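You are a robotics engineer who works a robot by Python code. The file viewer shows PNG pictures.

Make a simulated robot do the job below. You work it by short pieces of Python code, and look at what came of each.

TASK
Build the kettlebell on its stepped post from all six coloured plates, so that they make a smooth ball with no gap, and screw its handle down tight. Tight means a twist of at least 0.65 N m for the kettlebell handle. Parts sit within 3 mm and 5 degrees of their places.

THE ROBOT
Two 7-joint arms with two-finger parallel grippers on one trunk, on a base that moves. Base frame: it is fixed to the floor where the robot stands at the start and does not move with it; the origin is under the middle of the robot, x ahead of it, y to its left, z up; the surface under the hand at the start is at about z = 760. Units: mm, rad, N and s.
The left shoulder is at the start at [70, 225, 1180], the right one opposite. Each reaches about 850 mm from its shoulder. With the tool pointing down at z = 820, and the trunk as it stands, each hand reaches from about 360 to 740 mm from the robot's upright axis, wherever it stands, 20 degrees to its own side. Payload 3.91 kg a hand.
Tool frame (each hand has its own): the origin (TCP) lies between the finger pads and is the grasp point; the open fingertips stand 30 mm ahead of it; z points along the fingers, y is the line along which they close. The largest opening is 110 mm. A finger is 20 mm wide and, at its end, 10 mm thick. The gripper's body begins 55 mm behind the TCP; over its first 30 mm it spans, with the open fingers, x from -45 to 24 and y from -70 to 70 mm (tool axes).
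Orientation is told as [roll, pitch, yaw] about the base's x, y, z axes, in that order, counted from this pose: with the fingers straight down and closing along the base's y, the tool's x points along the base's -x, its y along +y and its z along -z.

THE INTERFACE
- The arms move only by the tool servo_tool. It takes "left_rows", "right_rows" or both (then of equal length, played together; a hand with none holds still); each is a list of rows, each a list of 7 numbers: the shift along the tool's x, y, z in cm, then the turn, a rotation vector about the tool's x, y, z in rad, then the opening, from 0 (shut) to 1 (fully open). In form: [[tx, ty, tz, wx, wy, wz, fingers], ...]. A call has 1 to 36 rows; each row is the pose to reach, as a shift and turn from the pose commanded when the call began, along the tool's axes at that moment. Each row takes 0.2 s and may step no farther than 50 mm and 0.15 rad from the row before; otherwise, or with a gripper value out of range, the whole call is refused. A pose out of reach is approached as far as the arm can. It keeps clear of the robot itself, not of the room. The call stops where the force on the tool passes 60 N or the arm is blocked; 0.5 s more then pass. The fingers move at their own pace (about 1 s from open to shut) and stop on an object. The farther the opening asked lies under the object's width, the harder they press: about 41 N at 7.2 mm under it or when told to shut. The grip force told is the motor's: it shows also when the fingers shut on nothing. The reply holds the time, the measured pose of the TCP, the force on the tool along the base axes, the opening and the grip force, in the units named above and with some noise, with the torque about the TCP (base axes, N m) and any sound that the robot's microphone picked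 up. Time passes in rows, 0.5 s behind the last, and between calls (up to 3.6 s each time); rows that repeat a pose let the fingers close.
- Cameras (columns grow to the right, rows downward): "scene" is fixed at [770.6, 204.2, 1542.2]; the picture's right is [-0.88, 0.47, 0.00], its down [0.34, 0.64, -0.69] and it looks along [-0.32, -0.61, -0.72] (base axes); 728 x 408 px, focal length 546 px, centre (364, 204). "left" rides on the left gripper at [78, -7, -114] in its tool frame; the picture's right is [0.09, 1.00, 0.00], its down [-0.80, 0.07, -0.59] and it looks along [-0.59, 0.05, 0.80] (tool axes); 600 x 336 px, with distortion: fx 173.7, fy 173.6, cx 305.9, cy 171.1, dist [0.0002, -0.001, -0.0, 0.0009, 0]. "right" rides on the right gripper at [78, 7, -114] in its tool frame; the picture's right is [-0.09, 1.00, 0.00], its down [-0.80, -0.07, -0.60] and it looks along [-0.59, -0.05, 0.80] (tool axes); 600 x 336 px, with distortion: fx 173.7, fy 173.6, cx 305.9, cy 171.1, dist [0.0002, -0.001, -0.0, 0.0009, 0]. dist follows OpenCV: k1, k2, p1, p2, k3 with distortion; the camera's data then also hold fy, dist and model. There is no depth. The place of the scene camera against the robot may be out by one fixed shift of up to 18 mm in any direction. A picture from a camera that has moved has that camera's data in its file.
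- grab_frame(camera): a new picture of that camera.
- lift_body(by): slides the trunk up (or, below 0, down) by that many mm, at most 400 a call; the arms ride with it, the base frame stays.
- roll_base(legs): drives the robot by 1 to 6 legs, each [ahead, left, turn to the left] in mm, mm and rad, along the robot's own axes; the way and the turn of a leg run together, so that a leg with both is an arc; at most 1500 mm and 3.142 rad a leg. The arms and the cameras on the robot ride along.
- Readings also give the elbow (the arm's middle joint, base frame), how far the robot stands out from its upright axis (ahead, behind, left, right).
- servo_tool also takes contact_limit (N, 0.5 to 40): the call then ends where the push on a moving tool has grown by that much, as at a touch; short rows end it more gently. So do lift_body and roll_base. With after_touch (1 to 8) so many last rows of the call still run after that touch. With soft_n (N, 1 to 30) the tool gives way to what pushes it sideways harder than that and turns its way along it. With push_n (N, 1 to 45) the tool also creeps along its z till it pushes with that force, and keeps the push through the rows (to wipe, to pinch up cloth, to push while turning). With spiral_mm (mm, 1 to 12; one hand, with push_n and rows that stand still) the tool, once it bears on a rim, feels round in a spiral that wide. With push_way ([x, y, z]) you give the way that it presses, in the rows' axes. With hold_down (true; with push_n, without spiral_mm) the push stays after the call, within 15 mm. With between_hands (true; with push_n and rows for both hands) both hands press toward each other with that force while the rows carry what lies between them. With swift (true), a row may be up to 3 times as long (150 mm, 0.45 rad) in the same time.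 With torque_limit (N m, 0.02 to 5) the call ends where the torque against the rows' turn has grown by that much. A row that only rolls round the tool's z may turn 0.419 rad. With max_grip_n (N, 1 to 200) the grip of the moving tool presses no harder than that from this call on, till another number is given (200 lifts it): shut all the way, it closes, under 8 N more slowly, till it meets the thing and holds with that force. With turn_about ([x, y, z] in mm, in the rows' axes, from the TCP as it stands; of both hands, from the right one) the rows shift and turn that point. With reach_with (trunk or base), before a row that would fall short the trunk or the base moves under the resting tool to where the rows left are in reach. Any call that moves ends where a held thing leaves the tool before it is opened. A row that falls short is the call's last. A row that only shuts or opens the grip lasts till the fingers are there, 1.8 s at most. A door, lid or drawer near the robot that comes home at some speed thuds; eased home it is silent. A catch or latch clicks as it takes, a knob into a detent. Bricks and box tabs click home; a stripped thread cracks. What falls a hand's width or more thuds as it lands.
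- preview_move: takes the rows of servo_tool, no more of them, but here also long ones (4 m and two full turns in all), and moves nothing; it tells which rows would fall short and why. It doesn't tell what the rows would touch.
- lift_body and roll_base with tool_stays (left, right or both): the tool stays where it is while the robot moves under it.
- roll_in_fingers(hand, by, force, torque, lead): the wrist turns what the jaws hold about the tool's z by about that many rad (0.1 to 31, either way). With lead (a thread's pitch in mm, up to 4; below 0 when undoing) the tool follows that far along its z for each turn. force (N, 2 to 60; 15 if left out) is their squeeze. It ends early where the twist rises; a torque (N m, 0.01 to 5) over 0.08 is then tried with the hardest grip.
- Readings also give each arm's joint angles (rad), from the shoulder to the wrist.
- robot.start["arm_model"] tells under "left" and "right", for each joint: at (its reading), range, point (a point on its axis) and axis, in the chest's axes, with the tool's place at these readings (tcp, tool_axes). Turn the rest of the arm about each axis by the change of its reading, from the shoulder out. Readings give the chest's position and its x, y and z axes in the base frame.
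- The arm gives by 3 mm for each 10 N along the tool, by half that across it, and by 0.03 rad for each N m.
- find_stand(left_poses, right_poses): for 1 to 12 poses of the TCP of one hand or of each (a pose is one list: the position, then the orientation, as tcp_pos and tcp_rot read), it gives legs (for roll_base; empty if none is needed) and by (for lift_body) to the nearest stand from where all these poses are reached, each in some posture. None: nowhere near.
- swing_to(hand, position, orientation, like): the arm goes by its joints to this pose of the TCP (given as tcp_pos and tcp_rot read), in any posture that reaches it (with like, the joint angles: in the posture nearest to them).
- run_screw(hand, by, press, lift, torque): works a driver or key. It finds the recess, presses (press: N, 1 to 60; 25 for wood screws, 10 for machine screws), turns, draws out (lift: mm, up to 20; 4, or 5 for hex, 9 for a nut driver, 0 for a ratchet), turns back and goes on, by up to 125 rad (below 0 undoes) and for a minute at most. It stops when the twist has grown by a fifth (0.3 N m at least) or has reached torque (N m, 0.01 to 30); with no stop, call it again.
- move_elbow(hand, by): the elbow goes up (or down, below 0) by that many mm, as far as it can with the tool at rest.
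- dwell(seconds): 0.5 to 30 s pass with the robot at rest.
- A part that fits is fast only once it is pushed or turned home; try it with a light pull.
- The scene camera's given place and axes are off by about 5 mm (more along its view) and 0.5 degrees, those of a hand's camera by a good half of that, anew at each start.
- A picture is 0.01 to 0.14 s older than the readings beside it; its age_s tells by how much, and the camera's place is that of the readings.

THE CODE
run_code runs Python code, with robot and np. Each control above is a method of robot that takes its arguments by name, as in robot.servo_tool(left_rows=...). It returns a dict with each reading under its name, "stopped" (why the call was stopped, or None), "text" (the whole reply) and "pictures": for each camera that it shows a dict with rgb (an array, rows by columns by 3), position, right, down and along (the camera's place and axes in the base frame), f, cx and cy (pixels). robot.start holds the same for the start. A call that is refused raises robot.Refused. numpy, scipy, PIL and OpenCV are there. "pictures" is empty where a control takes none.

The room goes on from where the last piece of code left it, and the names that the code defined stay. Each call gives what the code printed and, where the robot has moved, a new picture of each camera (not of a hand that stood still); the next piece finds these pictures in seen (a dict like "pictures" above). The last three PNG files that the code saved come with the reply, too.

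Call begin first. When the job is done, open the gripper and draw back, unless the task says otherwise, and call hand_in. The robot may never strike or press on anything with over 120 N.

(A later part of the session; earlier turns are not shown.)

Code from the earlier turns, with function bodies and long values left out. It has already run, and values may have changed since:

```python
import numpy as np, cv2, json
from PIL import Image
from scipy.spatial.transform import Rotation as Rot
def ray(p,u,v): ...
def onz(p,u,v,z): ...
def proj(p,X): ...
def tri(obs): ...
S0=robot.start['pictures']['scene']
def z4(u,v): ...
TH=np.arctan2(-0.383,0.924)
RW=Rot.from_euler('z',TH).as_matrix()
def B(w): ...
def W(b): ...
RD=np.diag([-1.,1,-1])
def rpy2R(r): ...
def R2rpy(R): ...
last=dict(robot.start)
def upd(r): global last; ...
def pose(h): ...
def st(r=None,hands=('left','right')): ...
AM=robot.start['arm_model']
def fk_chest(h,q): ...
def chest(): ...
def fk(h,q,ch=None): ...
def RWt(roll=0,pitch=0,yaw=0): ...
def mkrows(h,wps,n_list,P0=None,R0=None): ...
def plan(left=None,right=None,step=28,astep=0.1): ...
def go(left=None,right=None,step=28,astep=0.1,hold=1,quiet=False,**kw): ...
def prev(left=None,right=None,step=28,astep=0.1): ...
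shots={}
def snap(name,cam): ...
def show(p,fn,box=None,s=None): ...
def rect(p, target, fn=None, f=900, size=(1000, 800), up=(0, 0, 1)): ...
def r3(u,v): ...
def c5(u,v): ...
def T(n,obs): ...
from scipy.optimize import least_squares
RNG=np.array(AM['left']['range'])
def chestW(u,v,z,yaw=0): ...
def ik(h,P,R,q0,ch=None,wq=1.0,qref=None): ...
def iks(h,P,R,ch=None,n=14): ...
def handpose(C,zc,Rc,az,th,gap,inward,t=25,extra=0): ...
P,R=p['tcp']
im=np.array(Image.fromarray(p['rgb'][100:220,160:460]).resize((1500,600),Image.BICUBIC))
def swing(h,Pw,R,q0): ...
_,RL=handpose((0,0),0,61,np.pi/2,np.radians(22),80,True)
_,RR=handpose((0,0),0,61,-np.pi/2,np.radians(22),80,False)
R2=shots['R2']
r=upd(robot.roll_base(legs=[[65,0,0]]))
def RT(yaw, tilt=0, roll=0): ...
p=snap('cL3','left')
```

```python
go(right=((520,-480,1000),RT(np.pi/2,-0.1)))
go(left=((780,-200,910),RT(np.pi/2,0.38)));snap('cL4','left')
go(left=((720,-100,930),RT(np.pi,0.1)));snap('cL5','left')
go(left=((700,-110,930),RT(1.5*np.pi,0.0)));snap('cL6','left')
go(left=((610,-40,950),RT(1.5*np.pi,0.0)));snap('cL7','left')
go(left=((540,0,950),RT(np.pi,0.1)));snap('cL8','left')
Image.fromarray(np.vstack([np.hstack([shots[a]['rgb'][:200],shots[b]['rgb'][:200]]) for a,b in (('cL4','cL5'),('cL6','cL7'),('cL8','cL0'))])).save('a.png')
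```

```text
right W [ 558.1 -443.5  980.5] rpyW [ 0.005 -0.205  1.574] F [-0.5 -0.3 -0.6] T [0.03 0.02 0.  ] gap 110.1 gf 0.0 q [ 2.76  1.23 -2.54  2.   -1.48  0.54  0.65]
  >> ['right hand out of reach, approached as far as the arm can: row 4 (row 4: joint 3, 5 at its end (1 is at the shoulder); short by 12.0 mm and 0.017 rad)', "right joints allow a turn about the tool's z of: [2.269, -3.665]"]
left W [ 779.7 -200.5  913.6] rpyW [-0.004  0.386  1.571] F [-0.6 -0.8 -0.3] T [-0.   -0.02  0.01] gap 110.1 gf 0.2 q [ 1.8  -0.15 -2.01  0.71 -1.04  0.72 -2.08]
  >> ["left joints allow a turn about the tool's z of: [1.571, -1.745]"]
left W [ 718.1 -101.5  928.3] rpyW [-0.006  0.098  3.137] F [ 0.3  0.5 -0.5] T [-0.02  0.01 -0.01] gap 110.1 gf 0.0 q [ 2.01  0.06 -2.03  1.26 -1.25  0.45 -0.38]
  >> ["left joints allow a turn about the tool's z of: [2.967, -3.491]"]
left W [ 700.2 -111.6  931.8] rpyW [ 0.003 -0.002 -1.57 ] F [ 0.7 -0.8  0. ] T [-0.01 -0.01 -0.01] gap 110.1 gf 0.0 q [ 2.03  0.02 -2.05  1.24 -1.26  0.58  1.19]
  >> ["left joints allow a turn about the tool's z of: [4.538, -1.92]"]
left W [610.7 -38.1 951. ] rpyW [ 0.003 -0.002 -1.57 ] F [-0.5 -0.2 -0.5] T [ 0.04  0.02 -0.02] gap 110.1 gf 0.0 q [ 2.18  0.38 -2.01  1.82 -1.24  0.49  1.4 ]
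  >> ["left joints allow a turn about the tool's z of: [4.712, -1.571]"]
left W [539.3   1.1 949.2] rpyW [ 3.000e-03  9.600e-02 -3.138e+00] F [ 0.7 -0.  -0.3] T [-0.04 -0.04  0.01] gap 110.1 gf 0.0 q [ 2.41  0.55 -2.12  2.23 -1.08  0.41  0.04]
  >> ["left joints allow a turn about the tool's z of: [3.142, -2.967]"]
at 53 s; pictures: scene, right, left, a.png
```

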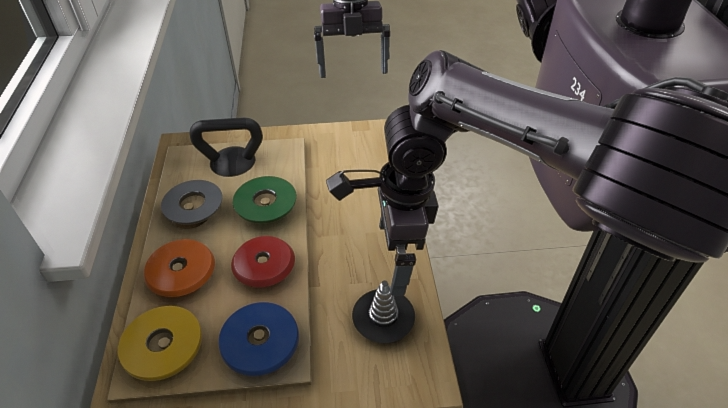

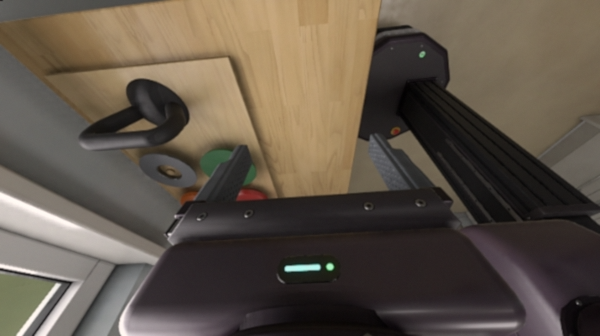

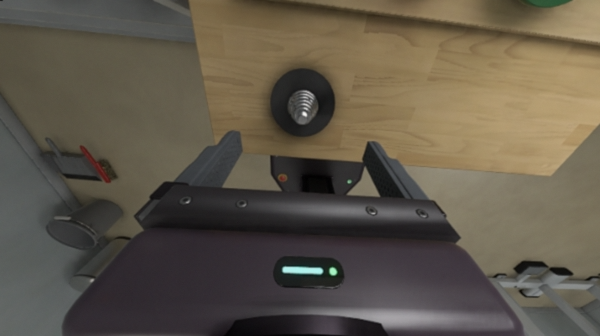

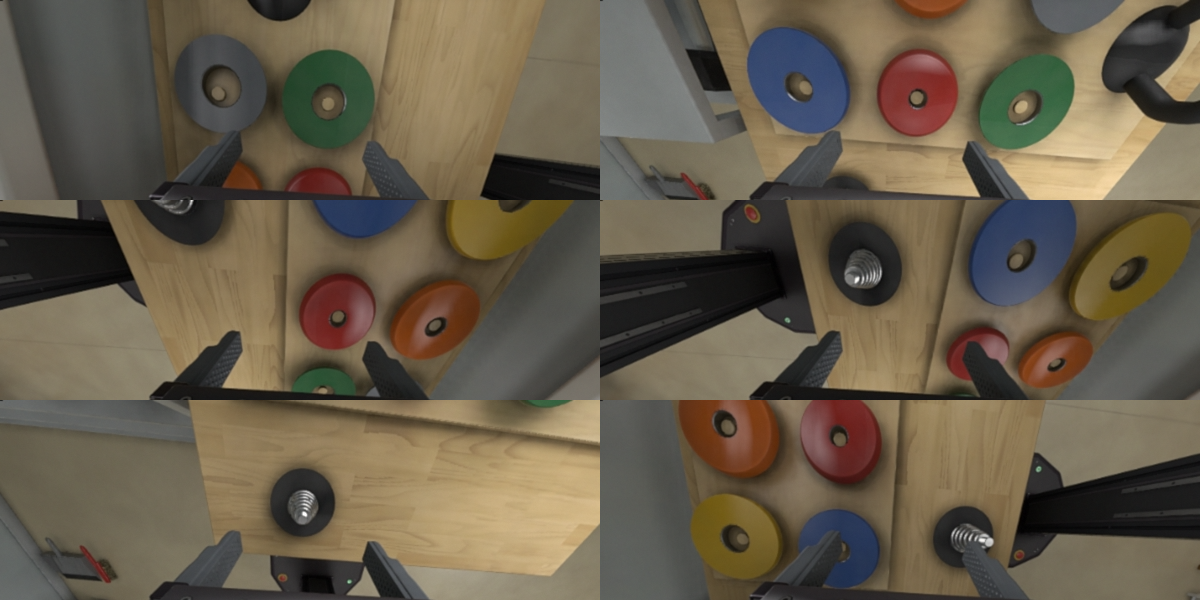

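```python
go(left=((570,170,960),RT(np.pi/2,0.38)),right=((650,-300,950),RT(np.pi/2,-0.1)));snap('cR0','right')
go(right=((750,-200,920),RT(np.pi/2,0.0)));snap('cR1','right')
go(right=((740,-80,910),RT(np.pi/2,-0.1)));snap('cR2','right')
go(right=((740,-200,930),RT(0.1,-0.1)));snap('cR3','right')
go(right=((720,-150,930),RT(np.pi/2+.8,0.0)))
go(right=((720,-150,930),RT(np.pi,0.1)));snap('cR4','right')
go(right=((720,-150,920),RT(1.5*np.pi,0.38)));snap('cR5','right')
go(right=((590,-40,935),RT(1.5*np.pi,0.38)));snap('cR6','right')
def sheet(names,fn):
    if len(names)%2: names=names+[names[-1]]
    Image.fromarray(np.vstack([np.hstack([shots[a]['rgb'][:200],shots[b]['rgb'][:200]]) for a,b in zip(names[::2],names[1::2])])).save(fn)
sheet(['cR%d'%i for i in range(7)],'a.png')
```

```text
left W [569.5 168.1 962. ] rpyW [1.000e-03 3.800e-01 1.573e+00] F [ 0.7 -0.7  0.1] T [ 0.04 -0.02  0.  ] gap 110.1 gf 0.1 q [ 2.46  1.24 -2.31  2.02 -1.3   0.57 -2.36]
right W [ 652.1 -300.6  947.1] rpyW [-0.003 -0.094  1.568] F [ 0.7 -0.1 -0.1] T [0.   0.02 0.03] gap 110.1 gf 0.1 q [ 2.26  0.69 -2.23  1.79 -1.19  0.51  1.05]
  >> ["left joints allow a turn about the tool's z of: [0.698, -5.411]", "right joints allow a turn about the tool's z of: [1.92, -4.189]"]
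right W [ 750.1 -200.7  920.9] rpyW [ 1.000e-03 -7.000e-03  1.571e+00] F [-0.1  0.6  0. ] T [ 0.02 -0.    0.03] gap 110.1 gf 0.1 q [ 2.03  0.16 -2.22  1.19 -1.19  0.63  1.01]
  >> ["right joints allow a turn about the tool's z of: [2.094, -4.189]"]
right W [740.  -79.8 911.5] rpyW [-0.002 -0.094  1.57 ] F [ 0.3 -1.  -0.3] T [-0.05 -0.01 -0.01] gap 110.1 gf 0.1 q [ 1.95 -0.06 -2.13  1.03 -1.15  0.66  1.16]
  >> ["right joints allow a turn about the tool's z of: [2.094, -4.538]"]
right W [ 740.2 -201.8  927.6] rpyW [-0.001 -0.098  0.098] F [-0.3  0.1 -0.5] T [ 0.    0.   -0.02] gap 110.1 gf 0.0 q [ 1.98  0.3  -2.    1.33 -1.3   0.37  2.5 ]
  >> ["right joints allow a turn about the tool's z of: [0.524, -5.76]"]
right W [ 718.2 -149.   931.2] rpyW [-0.003 -0.006  2.371] F [-0.2  0.1  0.6] T [ 0.    0.07 -0.01] gap 110.1 gf 0.1 q [ 2.12  0.08 -2.24  1.31 -1.1   0.68  0.41]
  >> ["right joints allow a turn about the tool's z of: [2.793, -3.665]"]
right W [ 720.3 -149.1  931.3] rpyW [ 0.005  0.102 -3.141] F [ 0.4 -0.1  0.2] T [0.01 0.01 0.02] gap 110.1 gf 0.1 q [ 2.17  0.11 -2.26  1.42 -1.01  0.57 -0.26]
  >> ["right joints allow a turn about the tool's z of: [3.491, -2.967]"]
right W [ 720.3 -150.1  917.3] rpyW [-0.     0.386 -1.57 ] F [-0.2 -0.5 -0.2] T [0.01 0.01 0.01] gap 110.1 gf 0.1 q [ 2.08  0.38 -2.23  1.5  -0.72  0.64 -1.83]
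  >> ["right joints allow a turn about the tool's z of: [5.236, -1.396]"]
right W [591.3 -40.4 934.5] rpyW [-1.00e-03  3.78e-01 -1.57e+00] F [ 1.  -0.4 -0.8] T [ 0.02 -0.    0.02] gap 110.1 gf 0.0 q [ 2.11  0.3  -2.    1.84 -0.77  0.41 -1.44]
  >> ["right joints allow a turn about the tool's z of: [4.712, -1.92]"]
at 77 s; pictures: scene, right, left, a.png
```

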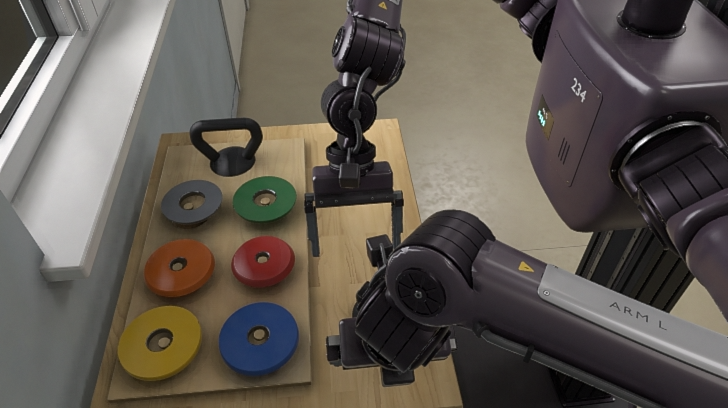

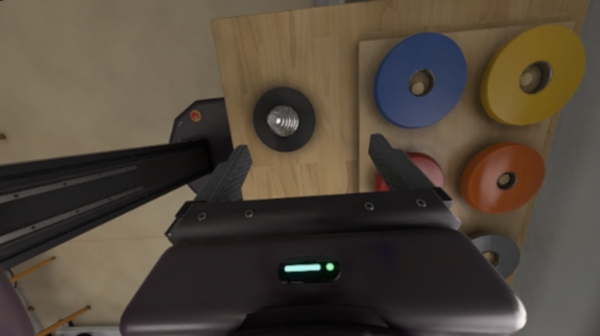

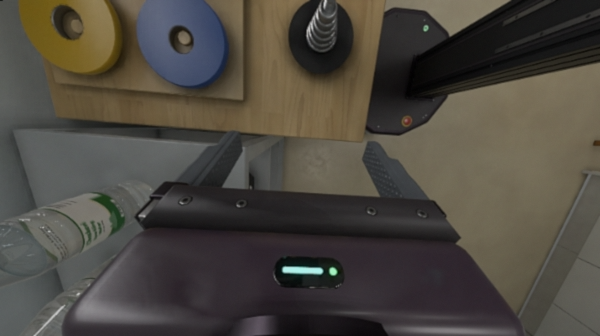

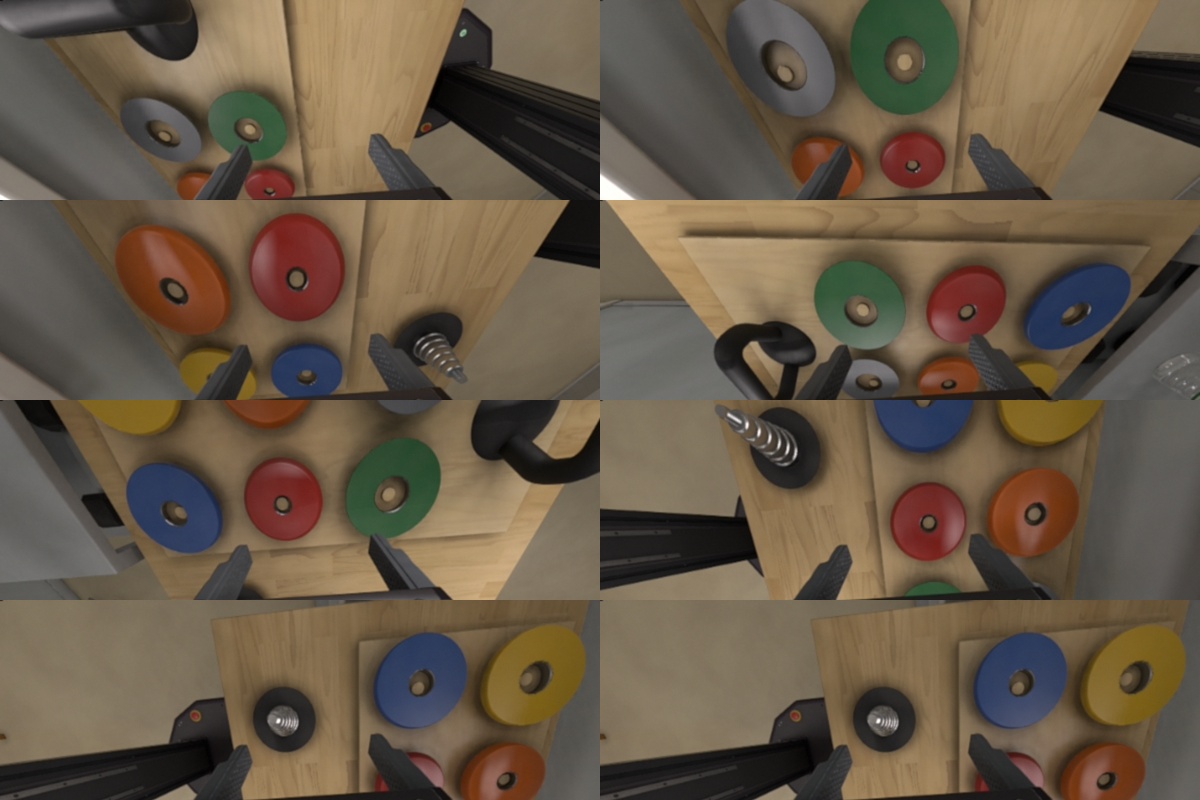

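```python
from scipy.ndimage import map_coordinates, gaussian_filter
from scipy.spatial import ConvexHull
MASK={}
for cam,poly in (('left',[(0,336),(50,336),(130,215),(160,178),(200,143),(228,126),(244,127),(247,155),(228,182),(385,192),(358,160),(364,136),(382,138),(402,157),(442,192),(465,235),(540,336)]),
                 ('right',[(100,336),(160,232),(182,197),(215,162),(236,141),(252,141),(256,165),(238,197),(385,187),(364,155),(367,130),(386,130),(408,148),(445,184),(466,225),(540,336)])):
    m=np.zeros((336,600),np.uint8);cv2.fillPoly(m,[np.array(poly,np.int32)],1);MASK[cam]=cv2.dilate(m,np.ones((5,5),np.uint8))
CC={'left':np.zeros(6),'right':np.zeros(6),'scene':np.zeros(6)}
def corr(p,c=None,dv=None):
    c=CC[p['cam']] if c is None else c
    if dv is not None: c=c+dv
    A=np.stack([p['right'],p['down'],p['along']],1);U,_,Vt=np.linalg.svd(A);A=U@Vt
    A2=A@Rot.from_rotvec(c[3:]/300).as_matrix()
    q=dict(p);q.update(position=np.array(p['position'])+A@c[:3],right=A2[:,0],down=A2[:,1],along=A2[:,2]);return q
ANG=np.linspace(0,2*np.pi,120,endpoint=False);CIR=np.stack([np.cos(ANG),np.sin(ANG),0*ANG],1)
def ring(c,z,r): return (np.array([c[0],c[1],z])+CIR*r)@RW.T
def slicepts(o):
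    u,v,z,rt,rb,t=o
    return np.vstack([ring((u,v),z,rt),ring((u,v),z-t/2,(rt+rb)/2+0.35),ring((u,v),z-t,rb)])
OB=dict(grey=[890,-265,797,56,49,13],green=[753,-260,797,60,56,13],yellow=[890,30,797,61,60,13],blue=[750,35,797,59,61,13],orange=[890,-115,797,54,59,13],red=[750,-115,797,46,54,13],base=[553,5,775,49,38,13])
OB={k:np.array(v,float) for k,v in OB.items()}
def edges(p,pts,rng,n=48,mask=True,inner=False):
    X=pts-np.array(p['position'])
    if (X@p['along']).min()<30: return None
    uv=proj(p,pts)
    if np.abs(uv).max()>2000: return None
    a=np.linspace(0,2*np.pi,n,endpoint=False);N=np.stack([np.cos(a),np.sin(a)],1)
    E=uv[(uv@N.T).argmax(0)]
    H,Wd=p['rgb'].shape[:2]
    if 'lin' not in p: p['lin']=gaussian_filter(p['rgb'].astype(float),(0.5,0.5,0))
    s=np.arange(-rng-.5,rng+.51,.125);out=[]
    for e,nn in zip(E,N):
        L=e+s[:,None]*nn
        if L.min()<2 or L[:,0].max()>Wd-3 or L[:,1].max()>H-3: continue
        if mask and p['cam']!='scene' and MASK[p['cam']][L[:,1].astype(int),L[:,0].astype(int)].any(): continue
        tn=np.array([-nn[1],nn[0]]);pr=0
        for k in(-1,0,1):
            LL=L+k*tn;pr=pr+np.stack([map_coordinates(p['lin'][...,c],[LL[:,1],LL[:,0]],order=1) for c in range(3)],1)/3
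        d=pr[8:]-pr[:-8];ch=d-d.mean(1,keepdims=True)
        g=np.sqrt((ch**2).sum(1)*3+d.mean(1)**2);i=g.argmax()
        if g[i]<6 or i<2 or i>len(g)-3: continue
        lo,hi=max(0,i-8),min(len(g),i+9);w=np.clip(g[lo:hi]-0.7*g[i],0,None)
        out.append([*(e+nn*(w@s[4:-4][lo:hi])/w.sum()),*nn])
    return np.array(out) if len(out)>=6 else None
def sres(p,pts,E):
    uv=proj(p,pts);return (E[:,:2]*E[:,2:]).sum(1)-(uv@E[:,2:].T).max(0)
VIEWS=['L2','L3','L7']+['cL%d'%i for i in range(9)]+['cR%d'%i for i in range(7)]
names=list(OB)
def bundle(rng):
    obs=[]
    for vn in VIEWS:
        q=corr(shots[vn])
        for k in names:
            if k=='base' and vn in('cL2','cL6','cR2','cR5','cL3','L7','L3','cR4','cL5','cR0','cR1'): continue
            E=edges(q,slicepts(OB[k]),rng)
            if E is not None: obs.append((vn,k,E))
    def unpack(x): return {'left':x[:6],'right':x[6:12]},{k:x[12+6*i:18+6*i] for i,k in enumerate(names)}
    def f(x):
        cc,ob=unpack(x);cams={vn:corr(shots[vn],cc[shots[vn]['cam']]) for vn in VIEWS};P={k:slicepts(ob[k]) for k in names}
        r=[sres(cams[vn],P[k],E) for vn,k,E in obs]
        r.append(x[:12]/10);r.append(np.array([(ob[k][5]-13)*1 for k in names]));r.append(np.array([(ob[k][4]-OB[k][4])*.1 for k in names]+[(ob[k][3]-OB[k][3])*.1 for k in names]))
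        return np.concatenate(r)
    x0=np.concatenate([CC['left'],CC['right']]+[OB[k] for k in names])
    s=least_squares(f,x0,loss='soft_l1',f_scale=0.4,max_nfev=15)
    cc,ob=unpack(s.x);CC.update(cc);OB.update(ob);print(rng,len(s.fun),'med',np.median(np.abs(s.fun)).round(3));return obs
for rng in (7,4,2): obs=bundle(rng)
print({k:v.round(2) for k,v in CC.items()})
for k in names: print(k,OB[k].round(1))
def overlay(p,ptsl,box,s,col=(255,255,255)):
    im=np.array(Image.fromarray(p['rgb'][box[1]:box[3],box[0]:box[2]]).resize(((box[2]-box[0])*s,(box[3]-box[1])*s),Image.BICUBIC))
    for pts in ptsl:
        if ((pts-p['position'])@p['along']).min()<20: continue
        for u,v in proj(p,pts):
            if abs(u)<2000 and abs(v)<2000: cv2.circle(im,(int(round((u-box[0]+.5)*s-.5)),int(round((v-box[1]+.5)*s-.5))),1,col,-1)
    return im
def rings2(k): o=OB[k];return [ring(o[:2],o[2],o[3])[::3],ring(o[:2],o[2]-o[5],o[4])[::3]]
Image.fromarray(np.vstack([overlay(corr(shots[v]),sum([rings2(k) for k in names],[]),(100,0,600,170),3) for v in('cL2','cR6','L7')])).save('a.png')
```

```text
7 2433 med 0.399
4 2734 med 0.371
2 2770 med 0.352
{'left': array([1.57, 2.62, 3.9 , 1.76, 0.92, 0.82]), 'right': array([-2.99, -0.57, -0.88,  0.6 ,  1.7 ,  0.35]), 'scene': array([0., 0., 0., 0., 0., 0.])}
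grey [ 887.1 -269.8  802.4   57.3   46.1   13. ]
green [ 748.8 -262.7  802.4   60.6   38.2   13. ]
yellow [901.1  30.  801.4  61.8  51.9  33. ]
blue [750.2  36.5 801.5  60.4  61.5  11.1]
orange [ 892.1 -116.5  801.8   56.1   59.3   11.2]
red [ 748.5 -116.7  801.8   49.2   55.1   10.9]
base [550.6   2.8 773.8  51.9  38.   13. ]
at 77 s; pictures: a.png
```

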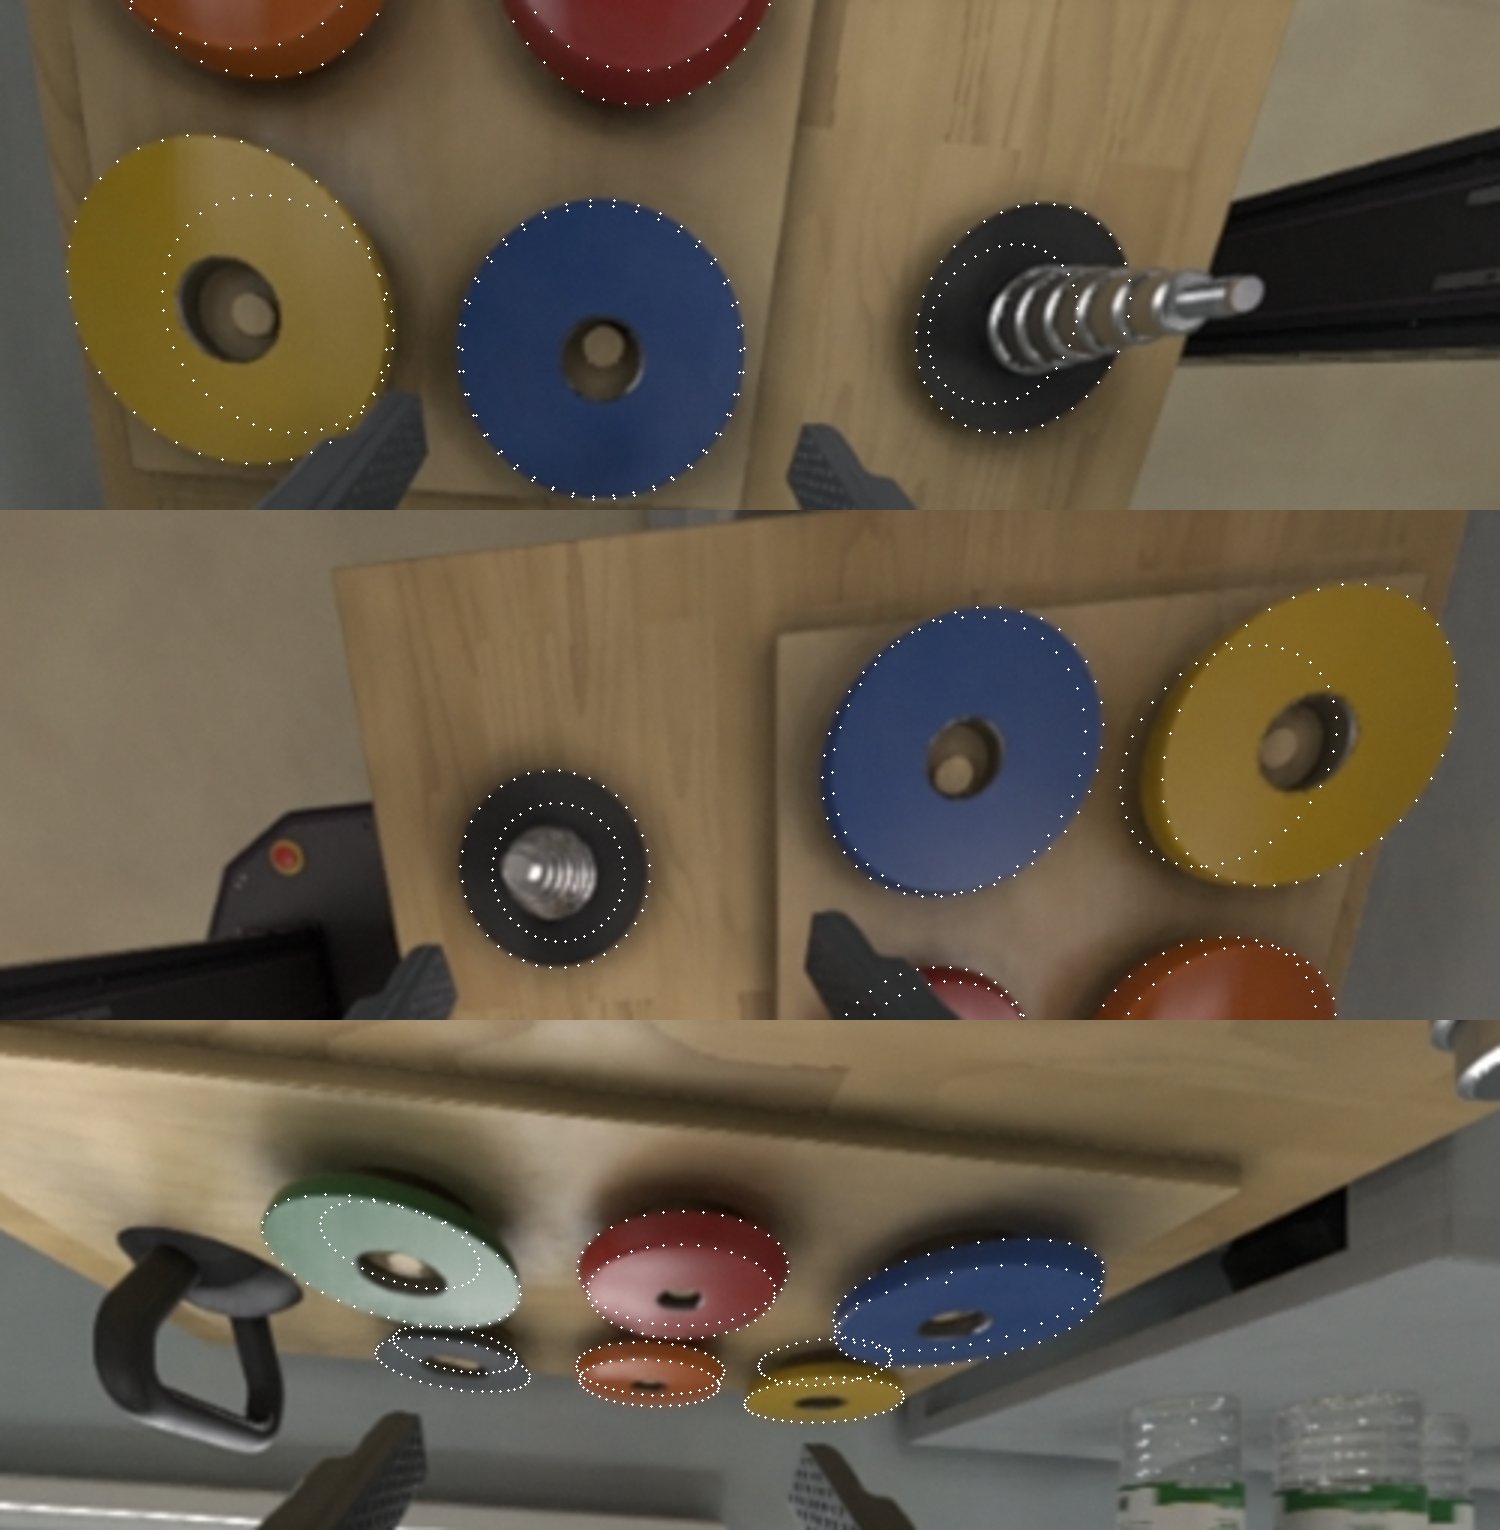

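```python
ORD=['grey','green','yellow','blue','orange','red']
SP=np.array([61.7,-34.5,12.5,802.,774.])  # R, base-top height over centre, thickness, plate top z on rack, base top z
def mkob(sp,cs):
    R,h0,t,zr,zb=sp;rad=lambda h:np.sqrt(R*R-h*h);ob={}
    for i,k in enumerate(ORD): ob[k]=np.array([*cs[k],zr,rad(h0+(i+1)*t),rad(h0+i*t),t])
    ob['base']=np.array([*cs['base'],zb,rad(h0),rad(h0-12),12]);return ob
OB.update(mkob(SP,{k:OB[k][:2] for k in names}))
# scene camera first
VIEWS2=VIEWS+['S0']
def bundle2(rng):
    global SP
    obs=[]
    for vn in VIEWS2:
        q=corr(shots[vn])
        for k in names:
            if k=='base' and vn in('cL2','cL6','cR2','cR5','cL3','L7','L3','cR4','cL5','cR0','cR1'): continue
            E=edges(q,slicepts(OB[k]),rng+(3 if vn=='S0' and rng>2 else 0))
            if E is not None: obs.append((vn,k,E))
    def unpack(x): return {'left':x[:6],'right':x[6:12],'scene':x[12:18]},x[18:23],{k:x[23+2*i:25+2*i] for i,k in enumerate(names)}
    def f(x,split=False):
        cc,sp,cs=unpack(x);ob=mkob(sp,cs);cams={vn:corr(shots[vn],cc[shots[vn]['cam']]) for vn in VIEWS2};P={k:slicepts(ob[k]) for k in names}
        r=[sres(cams[vn],P[k],E) for vn,k,E in obs]
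        if split: return r
        r.append(x[:18]/15);r.append([(sp[2]-12.5)*5])
        return np.concatenate(r)
    x0=np.concatenate([CC['left'],CC['right'],CC['scene'],SP]+[OB[k][:2] for k in names])
    s=least_squares(f,x0,loss='soft_l1',f_scale=0.4,max_nfev=15)
    cc,SP,cs=unpack(s.x);CC.update(cc);OB.update(mkob(SP,cs));print(rng,len(s.fun),'med',np.median(np.abs(s.fun)).round(3));return obs,f(s.x,True)
for rng in (4,3,2): obs,res=bundle2(rng)
print({k:v.round(2) for k,v in CC.items()},SP.round(2))
for k in names: print(k,OB[k].round(1))
for vn in VIEWS2:
    out=[]
    for (v,k,E),r in zip(obs,res):
        if v==vn and len(E)>25:
            A=np.c_[E[:,2:],np.ones(len(E))];out.append((k[:3],np.linalg.lstsq(A,r,rcond=None)[0].round(1).tolist()))
    print(vn,out)
HOLE=dict(zip(ORD,[24,21.5,19,16.5,14,11.5]))
ims=[]
for k,vn in zip(ORD,['cL4','cL4','cL2','cL2','cL3','cL3']):
    q=corr(shots[vn]);c=proj(q,B([*OB[k][:2],OB[k][2]]))[0].astype(int)
    ims.append(overlay(q,[ring(OB[k][:2],OB[k][2],HOLE[k])[::5]],(c[0]-30,c[1]-30,c[0]+30,c[1]+30),8))
Image.fromarray(np.vstack([np.hstack(ims[:3]),np.hstack(ims[3:])])).save('a.png')
PC=OB['base'][:2].copy();ZB=OB['base'][2]
def postpts(k0=0): return [ring(PC,ZB+12.5*(i+1),23.5-2.5*i)[::4] for i in range(k0,6)]+[ring(PC,ZB+75+17.5,6)[::8]]
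q=rect(corr(shots['L6']),(*PC,815),f=1300,size=(800,900))
Image.fromarray(overlay(q,postpts()+rings2('base'),(0,0,800,900),1,(255,0,0))).save('b.png')
```

```text
4 3147 med 0.393
3 3155 med 0.385
2 3135 med 0.366
{'left': array([1.73, 2.22, 3.84, 1.37, 0.75, 0.94]), 'right': array([-3.09, -0.65, -0.88,  0.48,  1.86,  0.37]), 'scene': array([ 7.53,  0.78, -8.21,  1.42, -0.25,  1.8 ])} [ 61.17 -33.07  11.87 802.82 775.33]
grey [ 887.1 -269.7  802.8   57.4   51.5   11.9]
green [ 748.8 -262.6  802.8   60.5   57.4   11.9]
yellow [900.5  29.6 802.8  61.1  60.5  11.9]
blue [749.9  36.1 802.8  59.5  61.1  11.9]
orange [ 892.  -116.4  802.8   55.2   59.5   11.9]
red [ 748.5 -116.8  802.8   47.8   55.2   11.9]
base [550.8   2.9 775.3  51.5  41.4  12. ]
L2 [('bas', [-0.7, -0.5, 0.1])]
L3 [('gre', [-0.3, -0.9, -1.0]), ('blu', [1.1, -0.4, 0.2]), ('red', [0.9, -0.7, 0.0])]
L7 [('gre', [0.1, 0.0, -0.1]), ('gre', [-0.2, 0.2, 0.0]), ('yel', [0.1, -0.2, -0.2]), ('blu', [0.3, -0.3, 0.2]), ('ora', [-0.2, -0.1, -0.2]), ('red', [0.2, -0.2, -0.1])]
cL0 [('yel', [-0.3, 0.0, 0.0]), ('blu', [-0.4, -0.0, 0.3]), ('ora', [-0.6, -0.1, 0.1]), ('red', [-0.2, -0.4, 0.1]), ('bas', [-0.0, -0.3, 0.1])]
cL1 [('yel', [-0.0, 0.3, -0.4]), ('blu', [-0.5, 0.4, 0.1]), ('bas', [-0.3, 0.5, 0.2])]
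cL2 [('yel', [-0.2, 0.1, -0.1]), ('blu', [-0.5, 0.0, 0.5])]
cL3 [('ora', [0.5, -0.6, 0.1]), ('red', [0.5, -0.5, 0.0])]
cL4 [('gre', [0.4, -1.2, -0.2]), ('gre', [0.2, -1.0, 0.2])]
cL5 [('gre', [0.3, 0.2, -0.4]), ('blu', [1.1, 0.8, -0.3]), ('red', [0.5, 0.5, -0.2])]
cL6 [('ora', [-0.5, 0.3, -0.0]), ('red', [-0.6, 0.2, -0.1])]
cL7 [('yel', [0.1, 0.1, -0.0]), ('blu', [0.5, 0.2, 0.2]), ('ora', [0.5, 0.2, -0.1]), ('red', [0.0, -0.0, -0.2]), ('bas', [0.3, 0.3, 0.1])]
cL8 [('bas', [-0.6, -0.4, 0.1])]
cR0 [('gre', [-0.1, 0.1, -0.5]), ('gre', [-0.4, -0.1, -0.1])]
cR1 [('gre', [0.4, 1.7, -0.6]), ('gre', [-0.1, 1.3, -0.2]), ('ora', [-0.1, 0.7, -0.2]), ('red', [-0.2, 0.8, -0.2])]
cR2 [('blu', [-0.2, -0.0, -0.0]), ('ora', [0.0, -0.1, -0.1]), ('red', [-0.1, 0.1, -0.2])]
cR3 [('gre', [0.7, -0.1, 0.1]), ('blu', [1.0, -0.3, 0.2]), ('red', [0.7, 0.0, 0.0])]
cR4 [('gre', [-0.6, -0.7, 0.1]), ('blu', [-0.1, -0.8, -0.0]), ('red', [-0.3, -0.6, -0.1])]
cR5 [('red', [0.6, 0.7, -0.2])]
cR6 [('yel', [-0.4, -0.2, -0.1]), ('blu', [-0.6, -0.4, 0.2]), ('ora', [-0.1, -0.2, 0.1]), ('bas', [-0.6, -0.1, 0.0])]
S0 [('gre', [-0.2, -0.3, -0.4]), ('gre', [0.0, -0.3, -0.3]), ('yel', [0.0, -0.2, -0.2]), ('blu', [0.0, 0.1, 0.0]), ('ora', [0.1, -0.0, -0.0]), ('red', [-0.1, -0.1, 0.0]), ('bas', [0.0, 0.1, 0.1])]
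at 77 s; pictures: a.png, b.png
```

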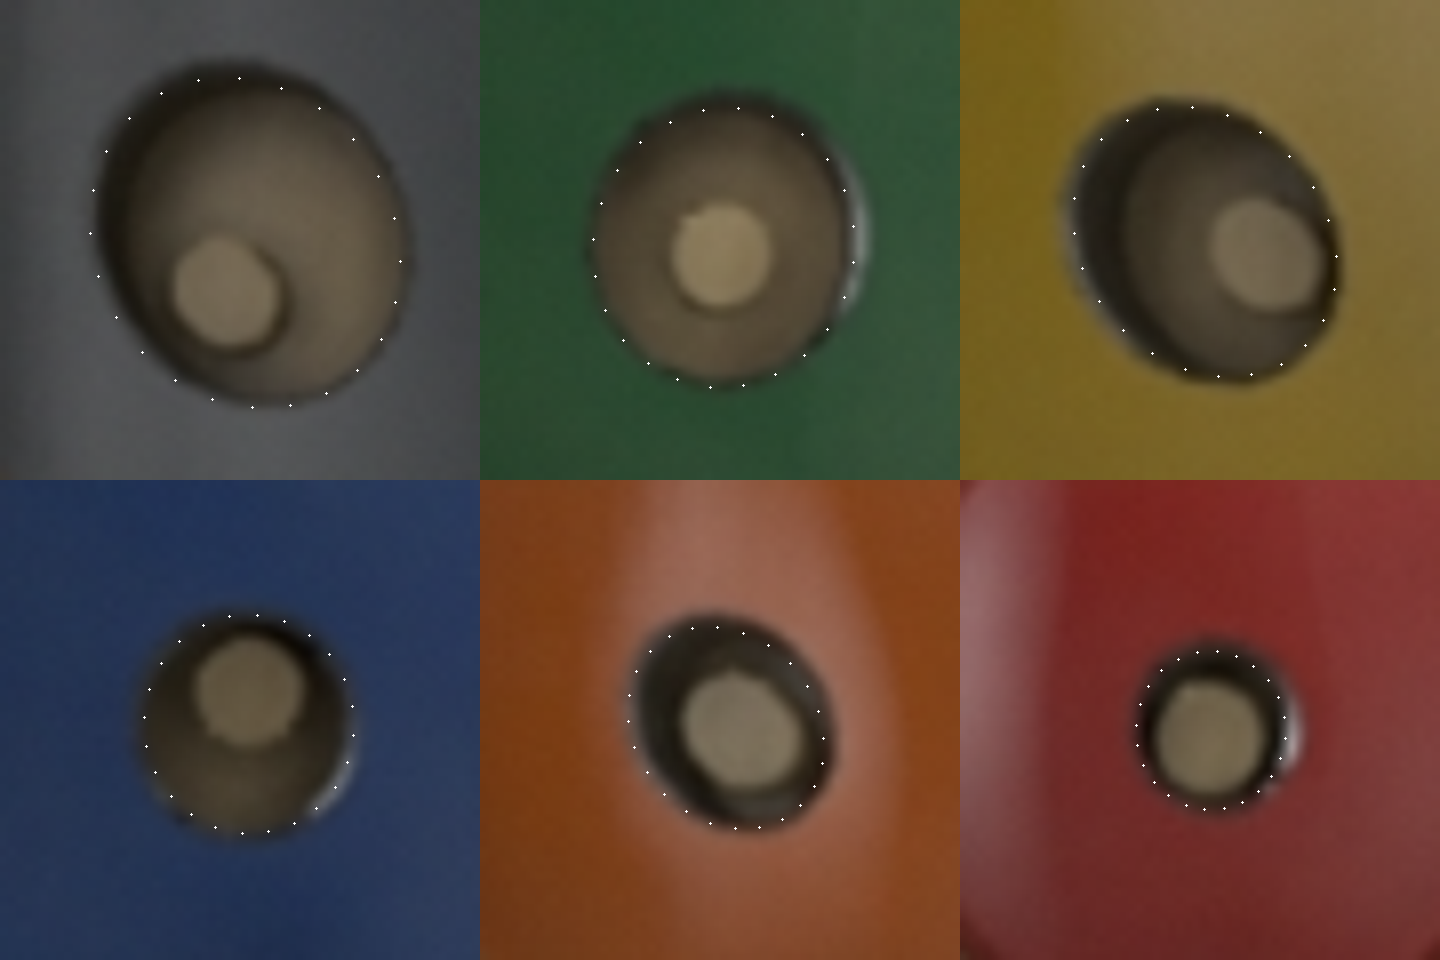

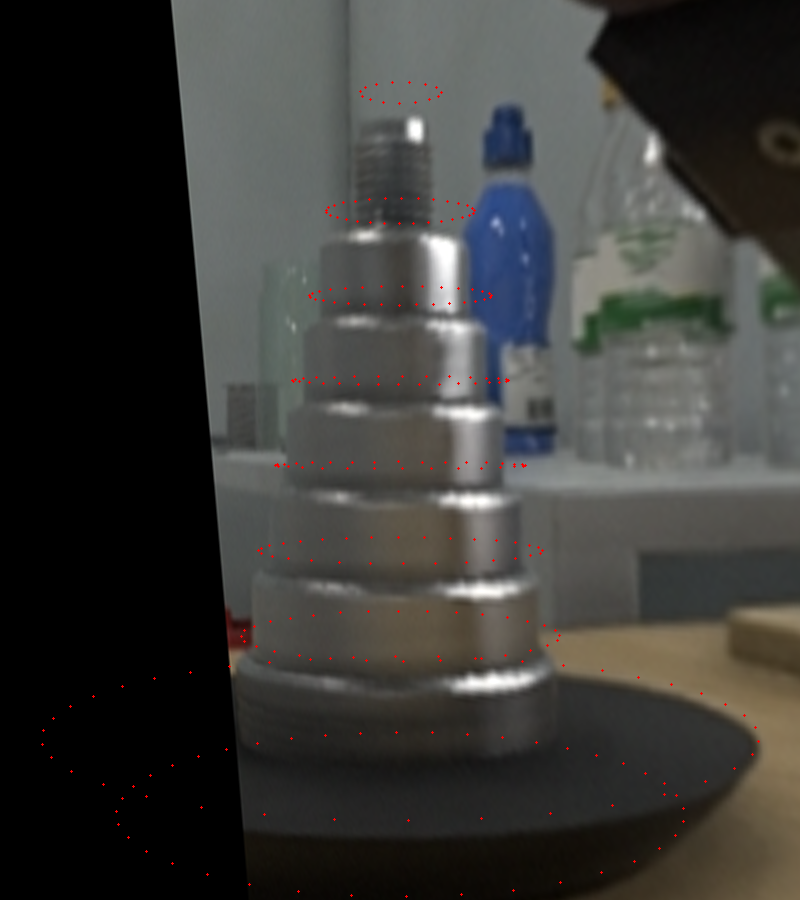

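```python
go(right=((640,-250,960),RT(np.pi*0.85,0.1)))
go(right=((700,-350,970),RT(np.pi*0.2,0.0)))
go(right=((810,-410,960),RT(0,0.0)));p=snap('h1','right')
show(p,'a.png',(180,0,420,200),6)
show(shots['cR3'],'b.png',(60,90,260,200),7)
```

```text
right W [ 637.9 -249.9  960.7] rpyW [-2.00e-03  9.90e-02  2.67e+00] F [0.9 0.2 0.4] T [-0.03 -0.01  0.02] gap 110.1 gf 0.0 q [ 2.26  0.53 -2.11  1.86 -1.27  0.42  0.15]
  >> ["right joints allow a turn about the tool's z of: [2.793, -3.316]"]
right W [ 701.6 -350.3  970.9] rpyW [-0.001  0.001  0.627] F [ 0.4  0.6 -0.5] T [ 0.   -0.01  0.03] gap 110.1 gf 0.0 q [ 2.22  0.61 -2.23  1.51 -1.36  0.53  1.74]
  >> ["right joints allow a turn about the tool's z of: [1.222, -4.887]"]
right W [ 808.9 -409.4  960.5] rpyW [ 0.    -0.004  0.006] F [ 0.3 -0.1  0. ] T [ 0.01  0.03 -0.01] gap 110.1 gf 0.0 q [ 1.96  0.27 -2.43  0.66 -1.41  0.81  1.87]
  >> ["right joints allow a turn about the tool's z of: [1.047, -4.887]"]
at 89 s; pictures: scene, right, a.png, b.png
```

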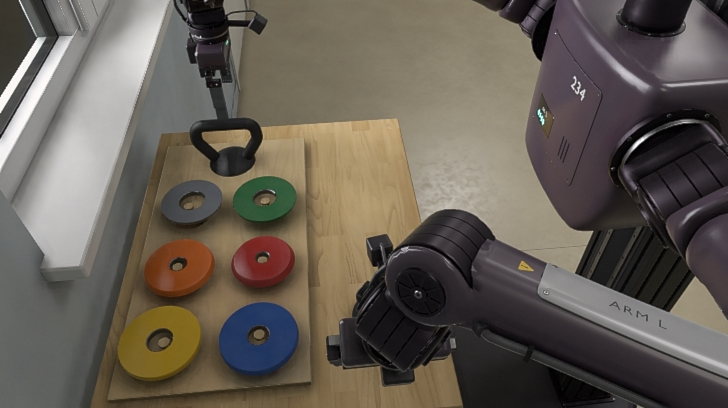

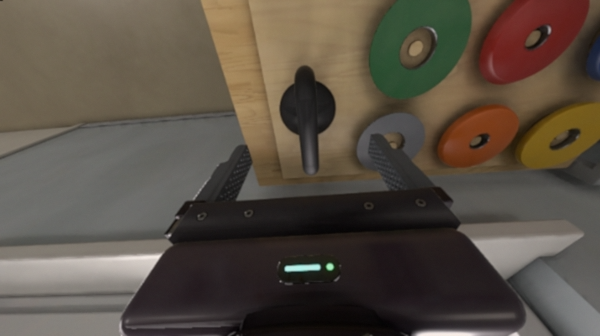

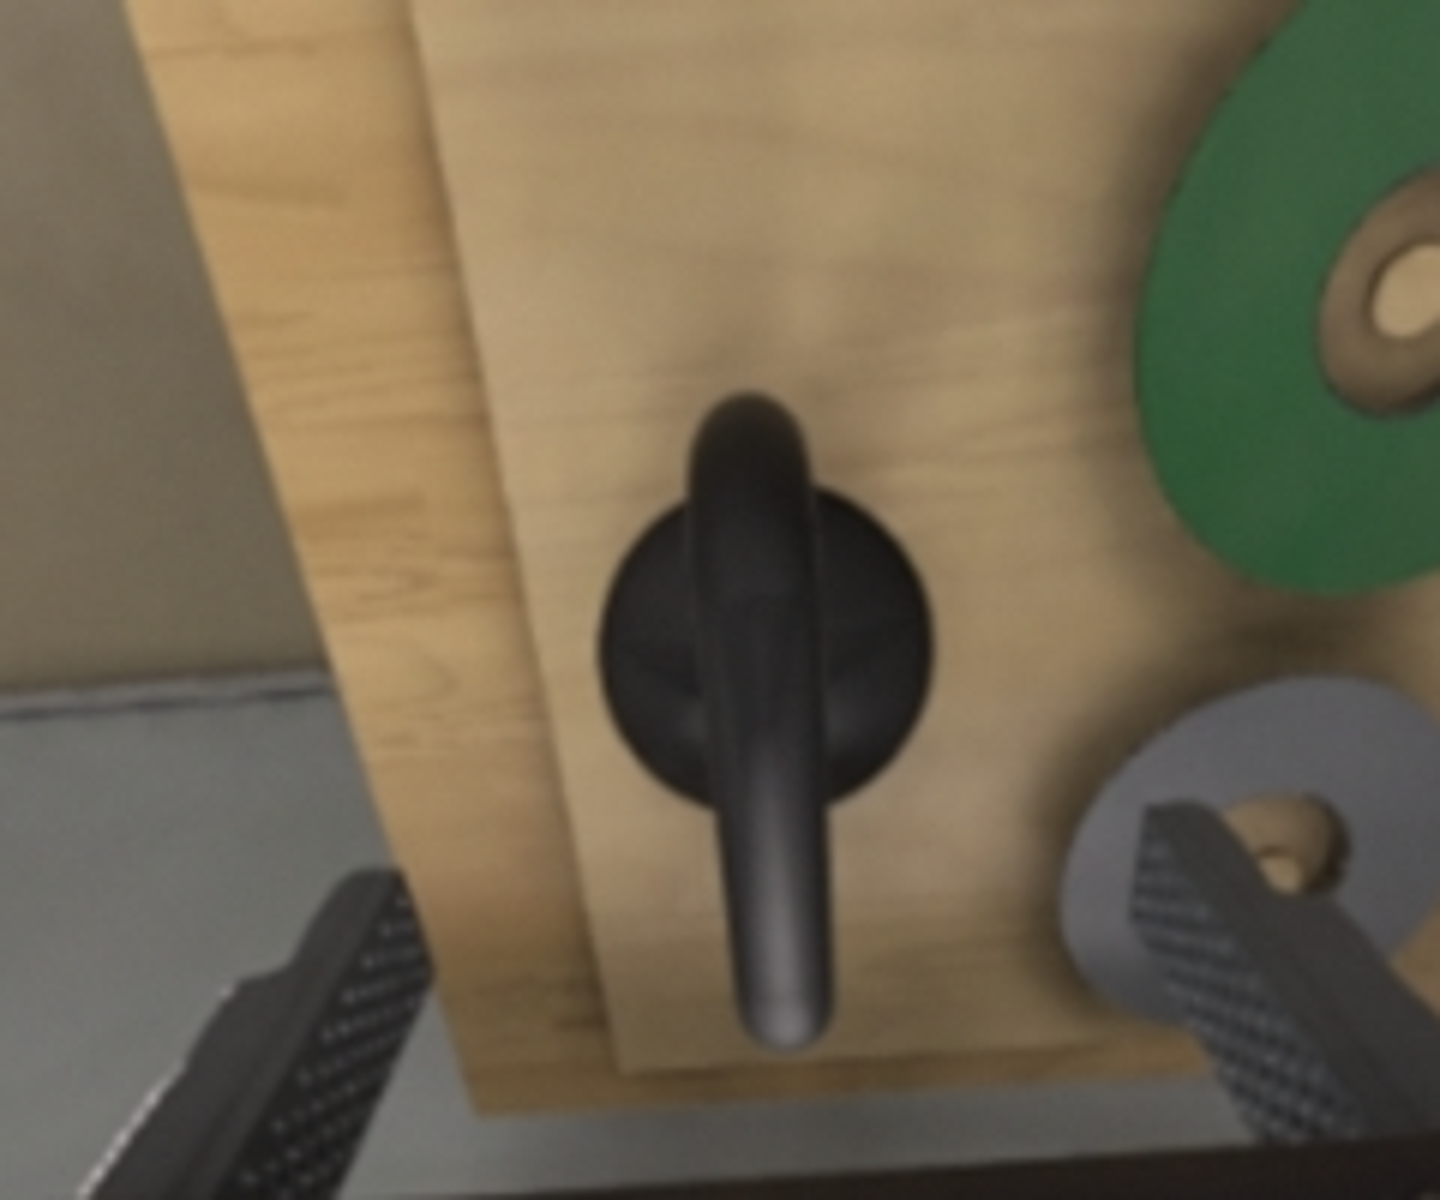

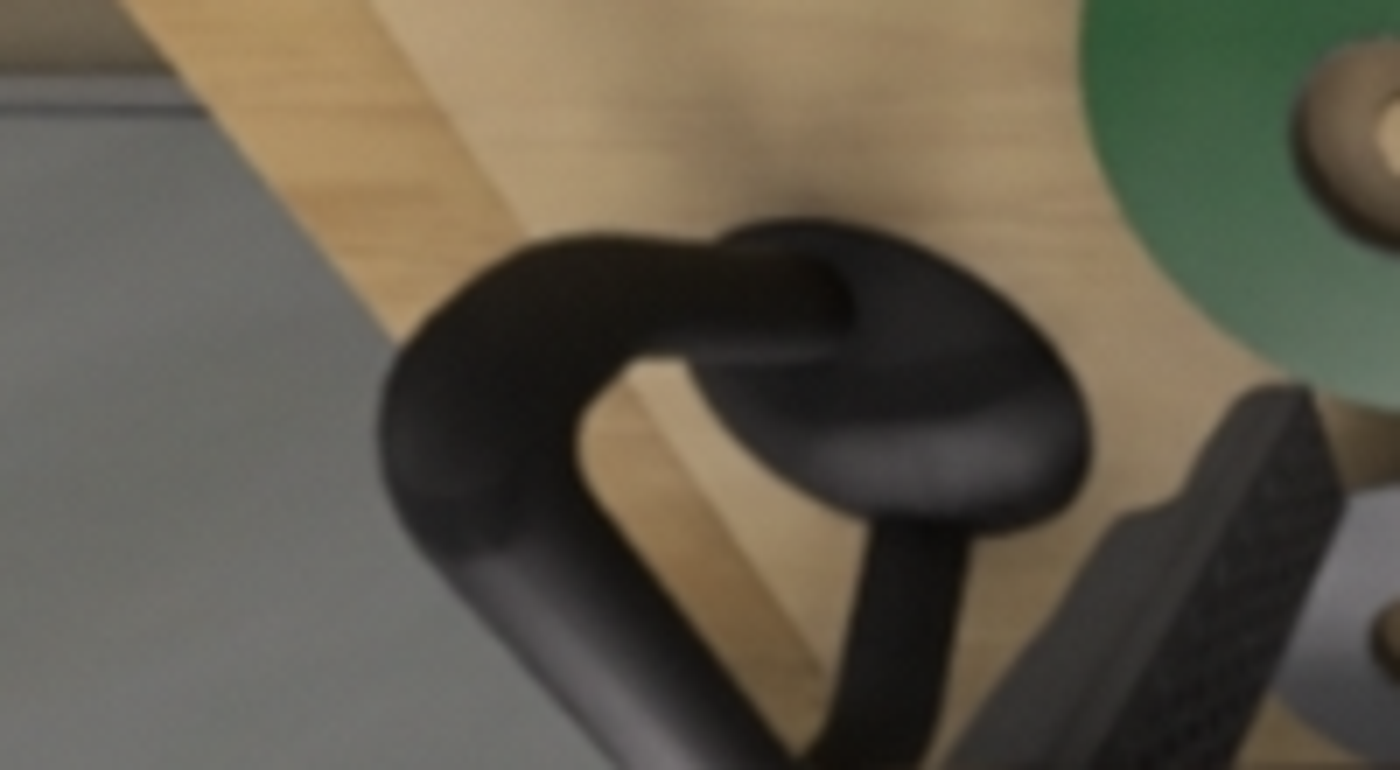

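```python
def fitcircle(views,c0,rngs=(6,3,2),fixr=None,fixz=None,sel=None):
    c=np.array(c0,float)
    for rng in rngs:
        ob=[]
        for vn in views:
            q=corr(shots[vn]);E=edges(q,ring(c[:2],c[2],c[3]),rng)
            if E is not None: ob.append((q,E))
        def f(x): return np.concatenate([sres(q,ring(x[:2],x[2],x[3]),E) for q,E in ob]+[[(x[3]-fixr)*30] if fixr else [],[(x[2]-fixz)*30] if fixz else []])
        s=least_squares(f,c,loss='cauchy',f_scale=0.4);c=s.x
    return c,np.median(np.abs(s.fun)),len(s.fun)
h1=corr(shots['h1']);S=corr(shots['S0'])
c0=W(onz(h1,180+767/6,648/6,773));print(c0)
cap,_,_=fitcircle(['h1','cR3','cL5','S0'],[*c0[:2],773,47]);print(cap.round(1),_)
# bar: intersect scene rays with the handle's vertical plane
def onv(p,u,v,vv):
    o,d=ray(p,u,v);o=W(o);d=W(d);return o+d*(vv-o[1])/d[1]
for pt in [(585,72),(585,118),(440,135),(731,145),(500,100),(680,90)]: print(pt,onv(S,*z4(*pt),cap[1]).round(1))
for pt in [(750,392),(785,1050),(755,600),(697,600),(820,600),(728,900),(832,900)]: print(pt,W(onz(h1,180+(pt[0]+.5)/6-.5,(pt[1]+.5)/6-.5,868)).round(1))
Image.fromarray(np.hstack([overlay(corr(shots[v]),[ring(cap[:2],cap[2],cap[3])[::3]],b,5) for v,b in(('h1',(250,40,370,180)),('S0',(170,90,290,230)))])).save('a.png')
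```

```text
[ 819.49580099 -407.71190503  773.        ]
[ 824.3 -409.   773.6   48. ] 143
(585, 72) [ 816.8 -409.   887.2]
(585, 118) [ 822.1 -409.   858.8]
(440, 135) [ 895.4 -409.   854. ]
(731, 145) [ 752.  -409.   835.5]
(500, 100) [ 861.4 -409.   873.4]
(680, 90) [ 772.3 -409.   872.5]
(750, 392) [ 748.2 -407.3  868. ]
(785, 1050) [ 888.8 -410.4  868. ]
(755, 600) [ 781.6 -409.2  868. ]
(697, 600) [ 780.7 -420.   868. ]
(820, 600) [ 782.6 -397.   868. ]
(728, 900) [ 845.2 -420.4  868. ]
(832, 900) [ 847.1 -397.1  868. ]
at 89 s; pictures: a.png
```

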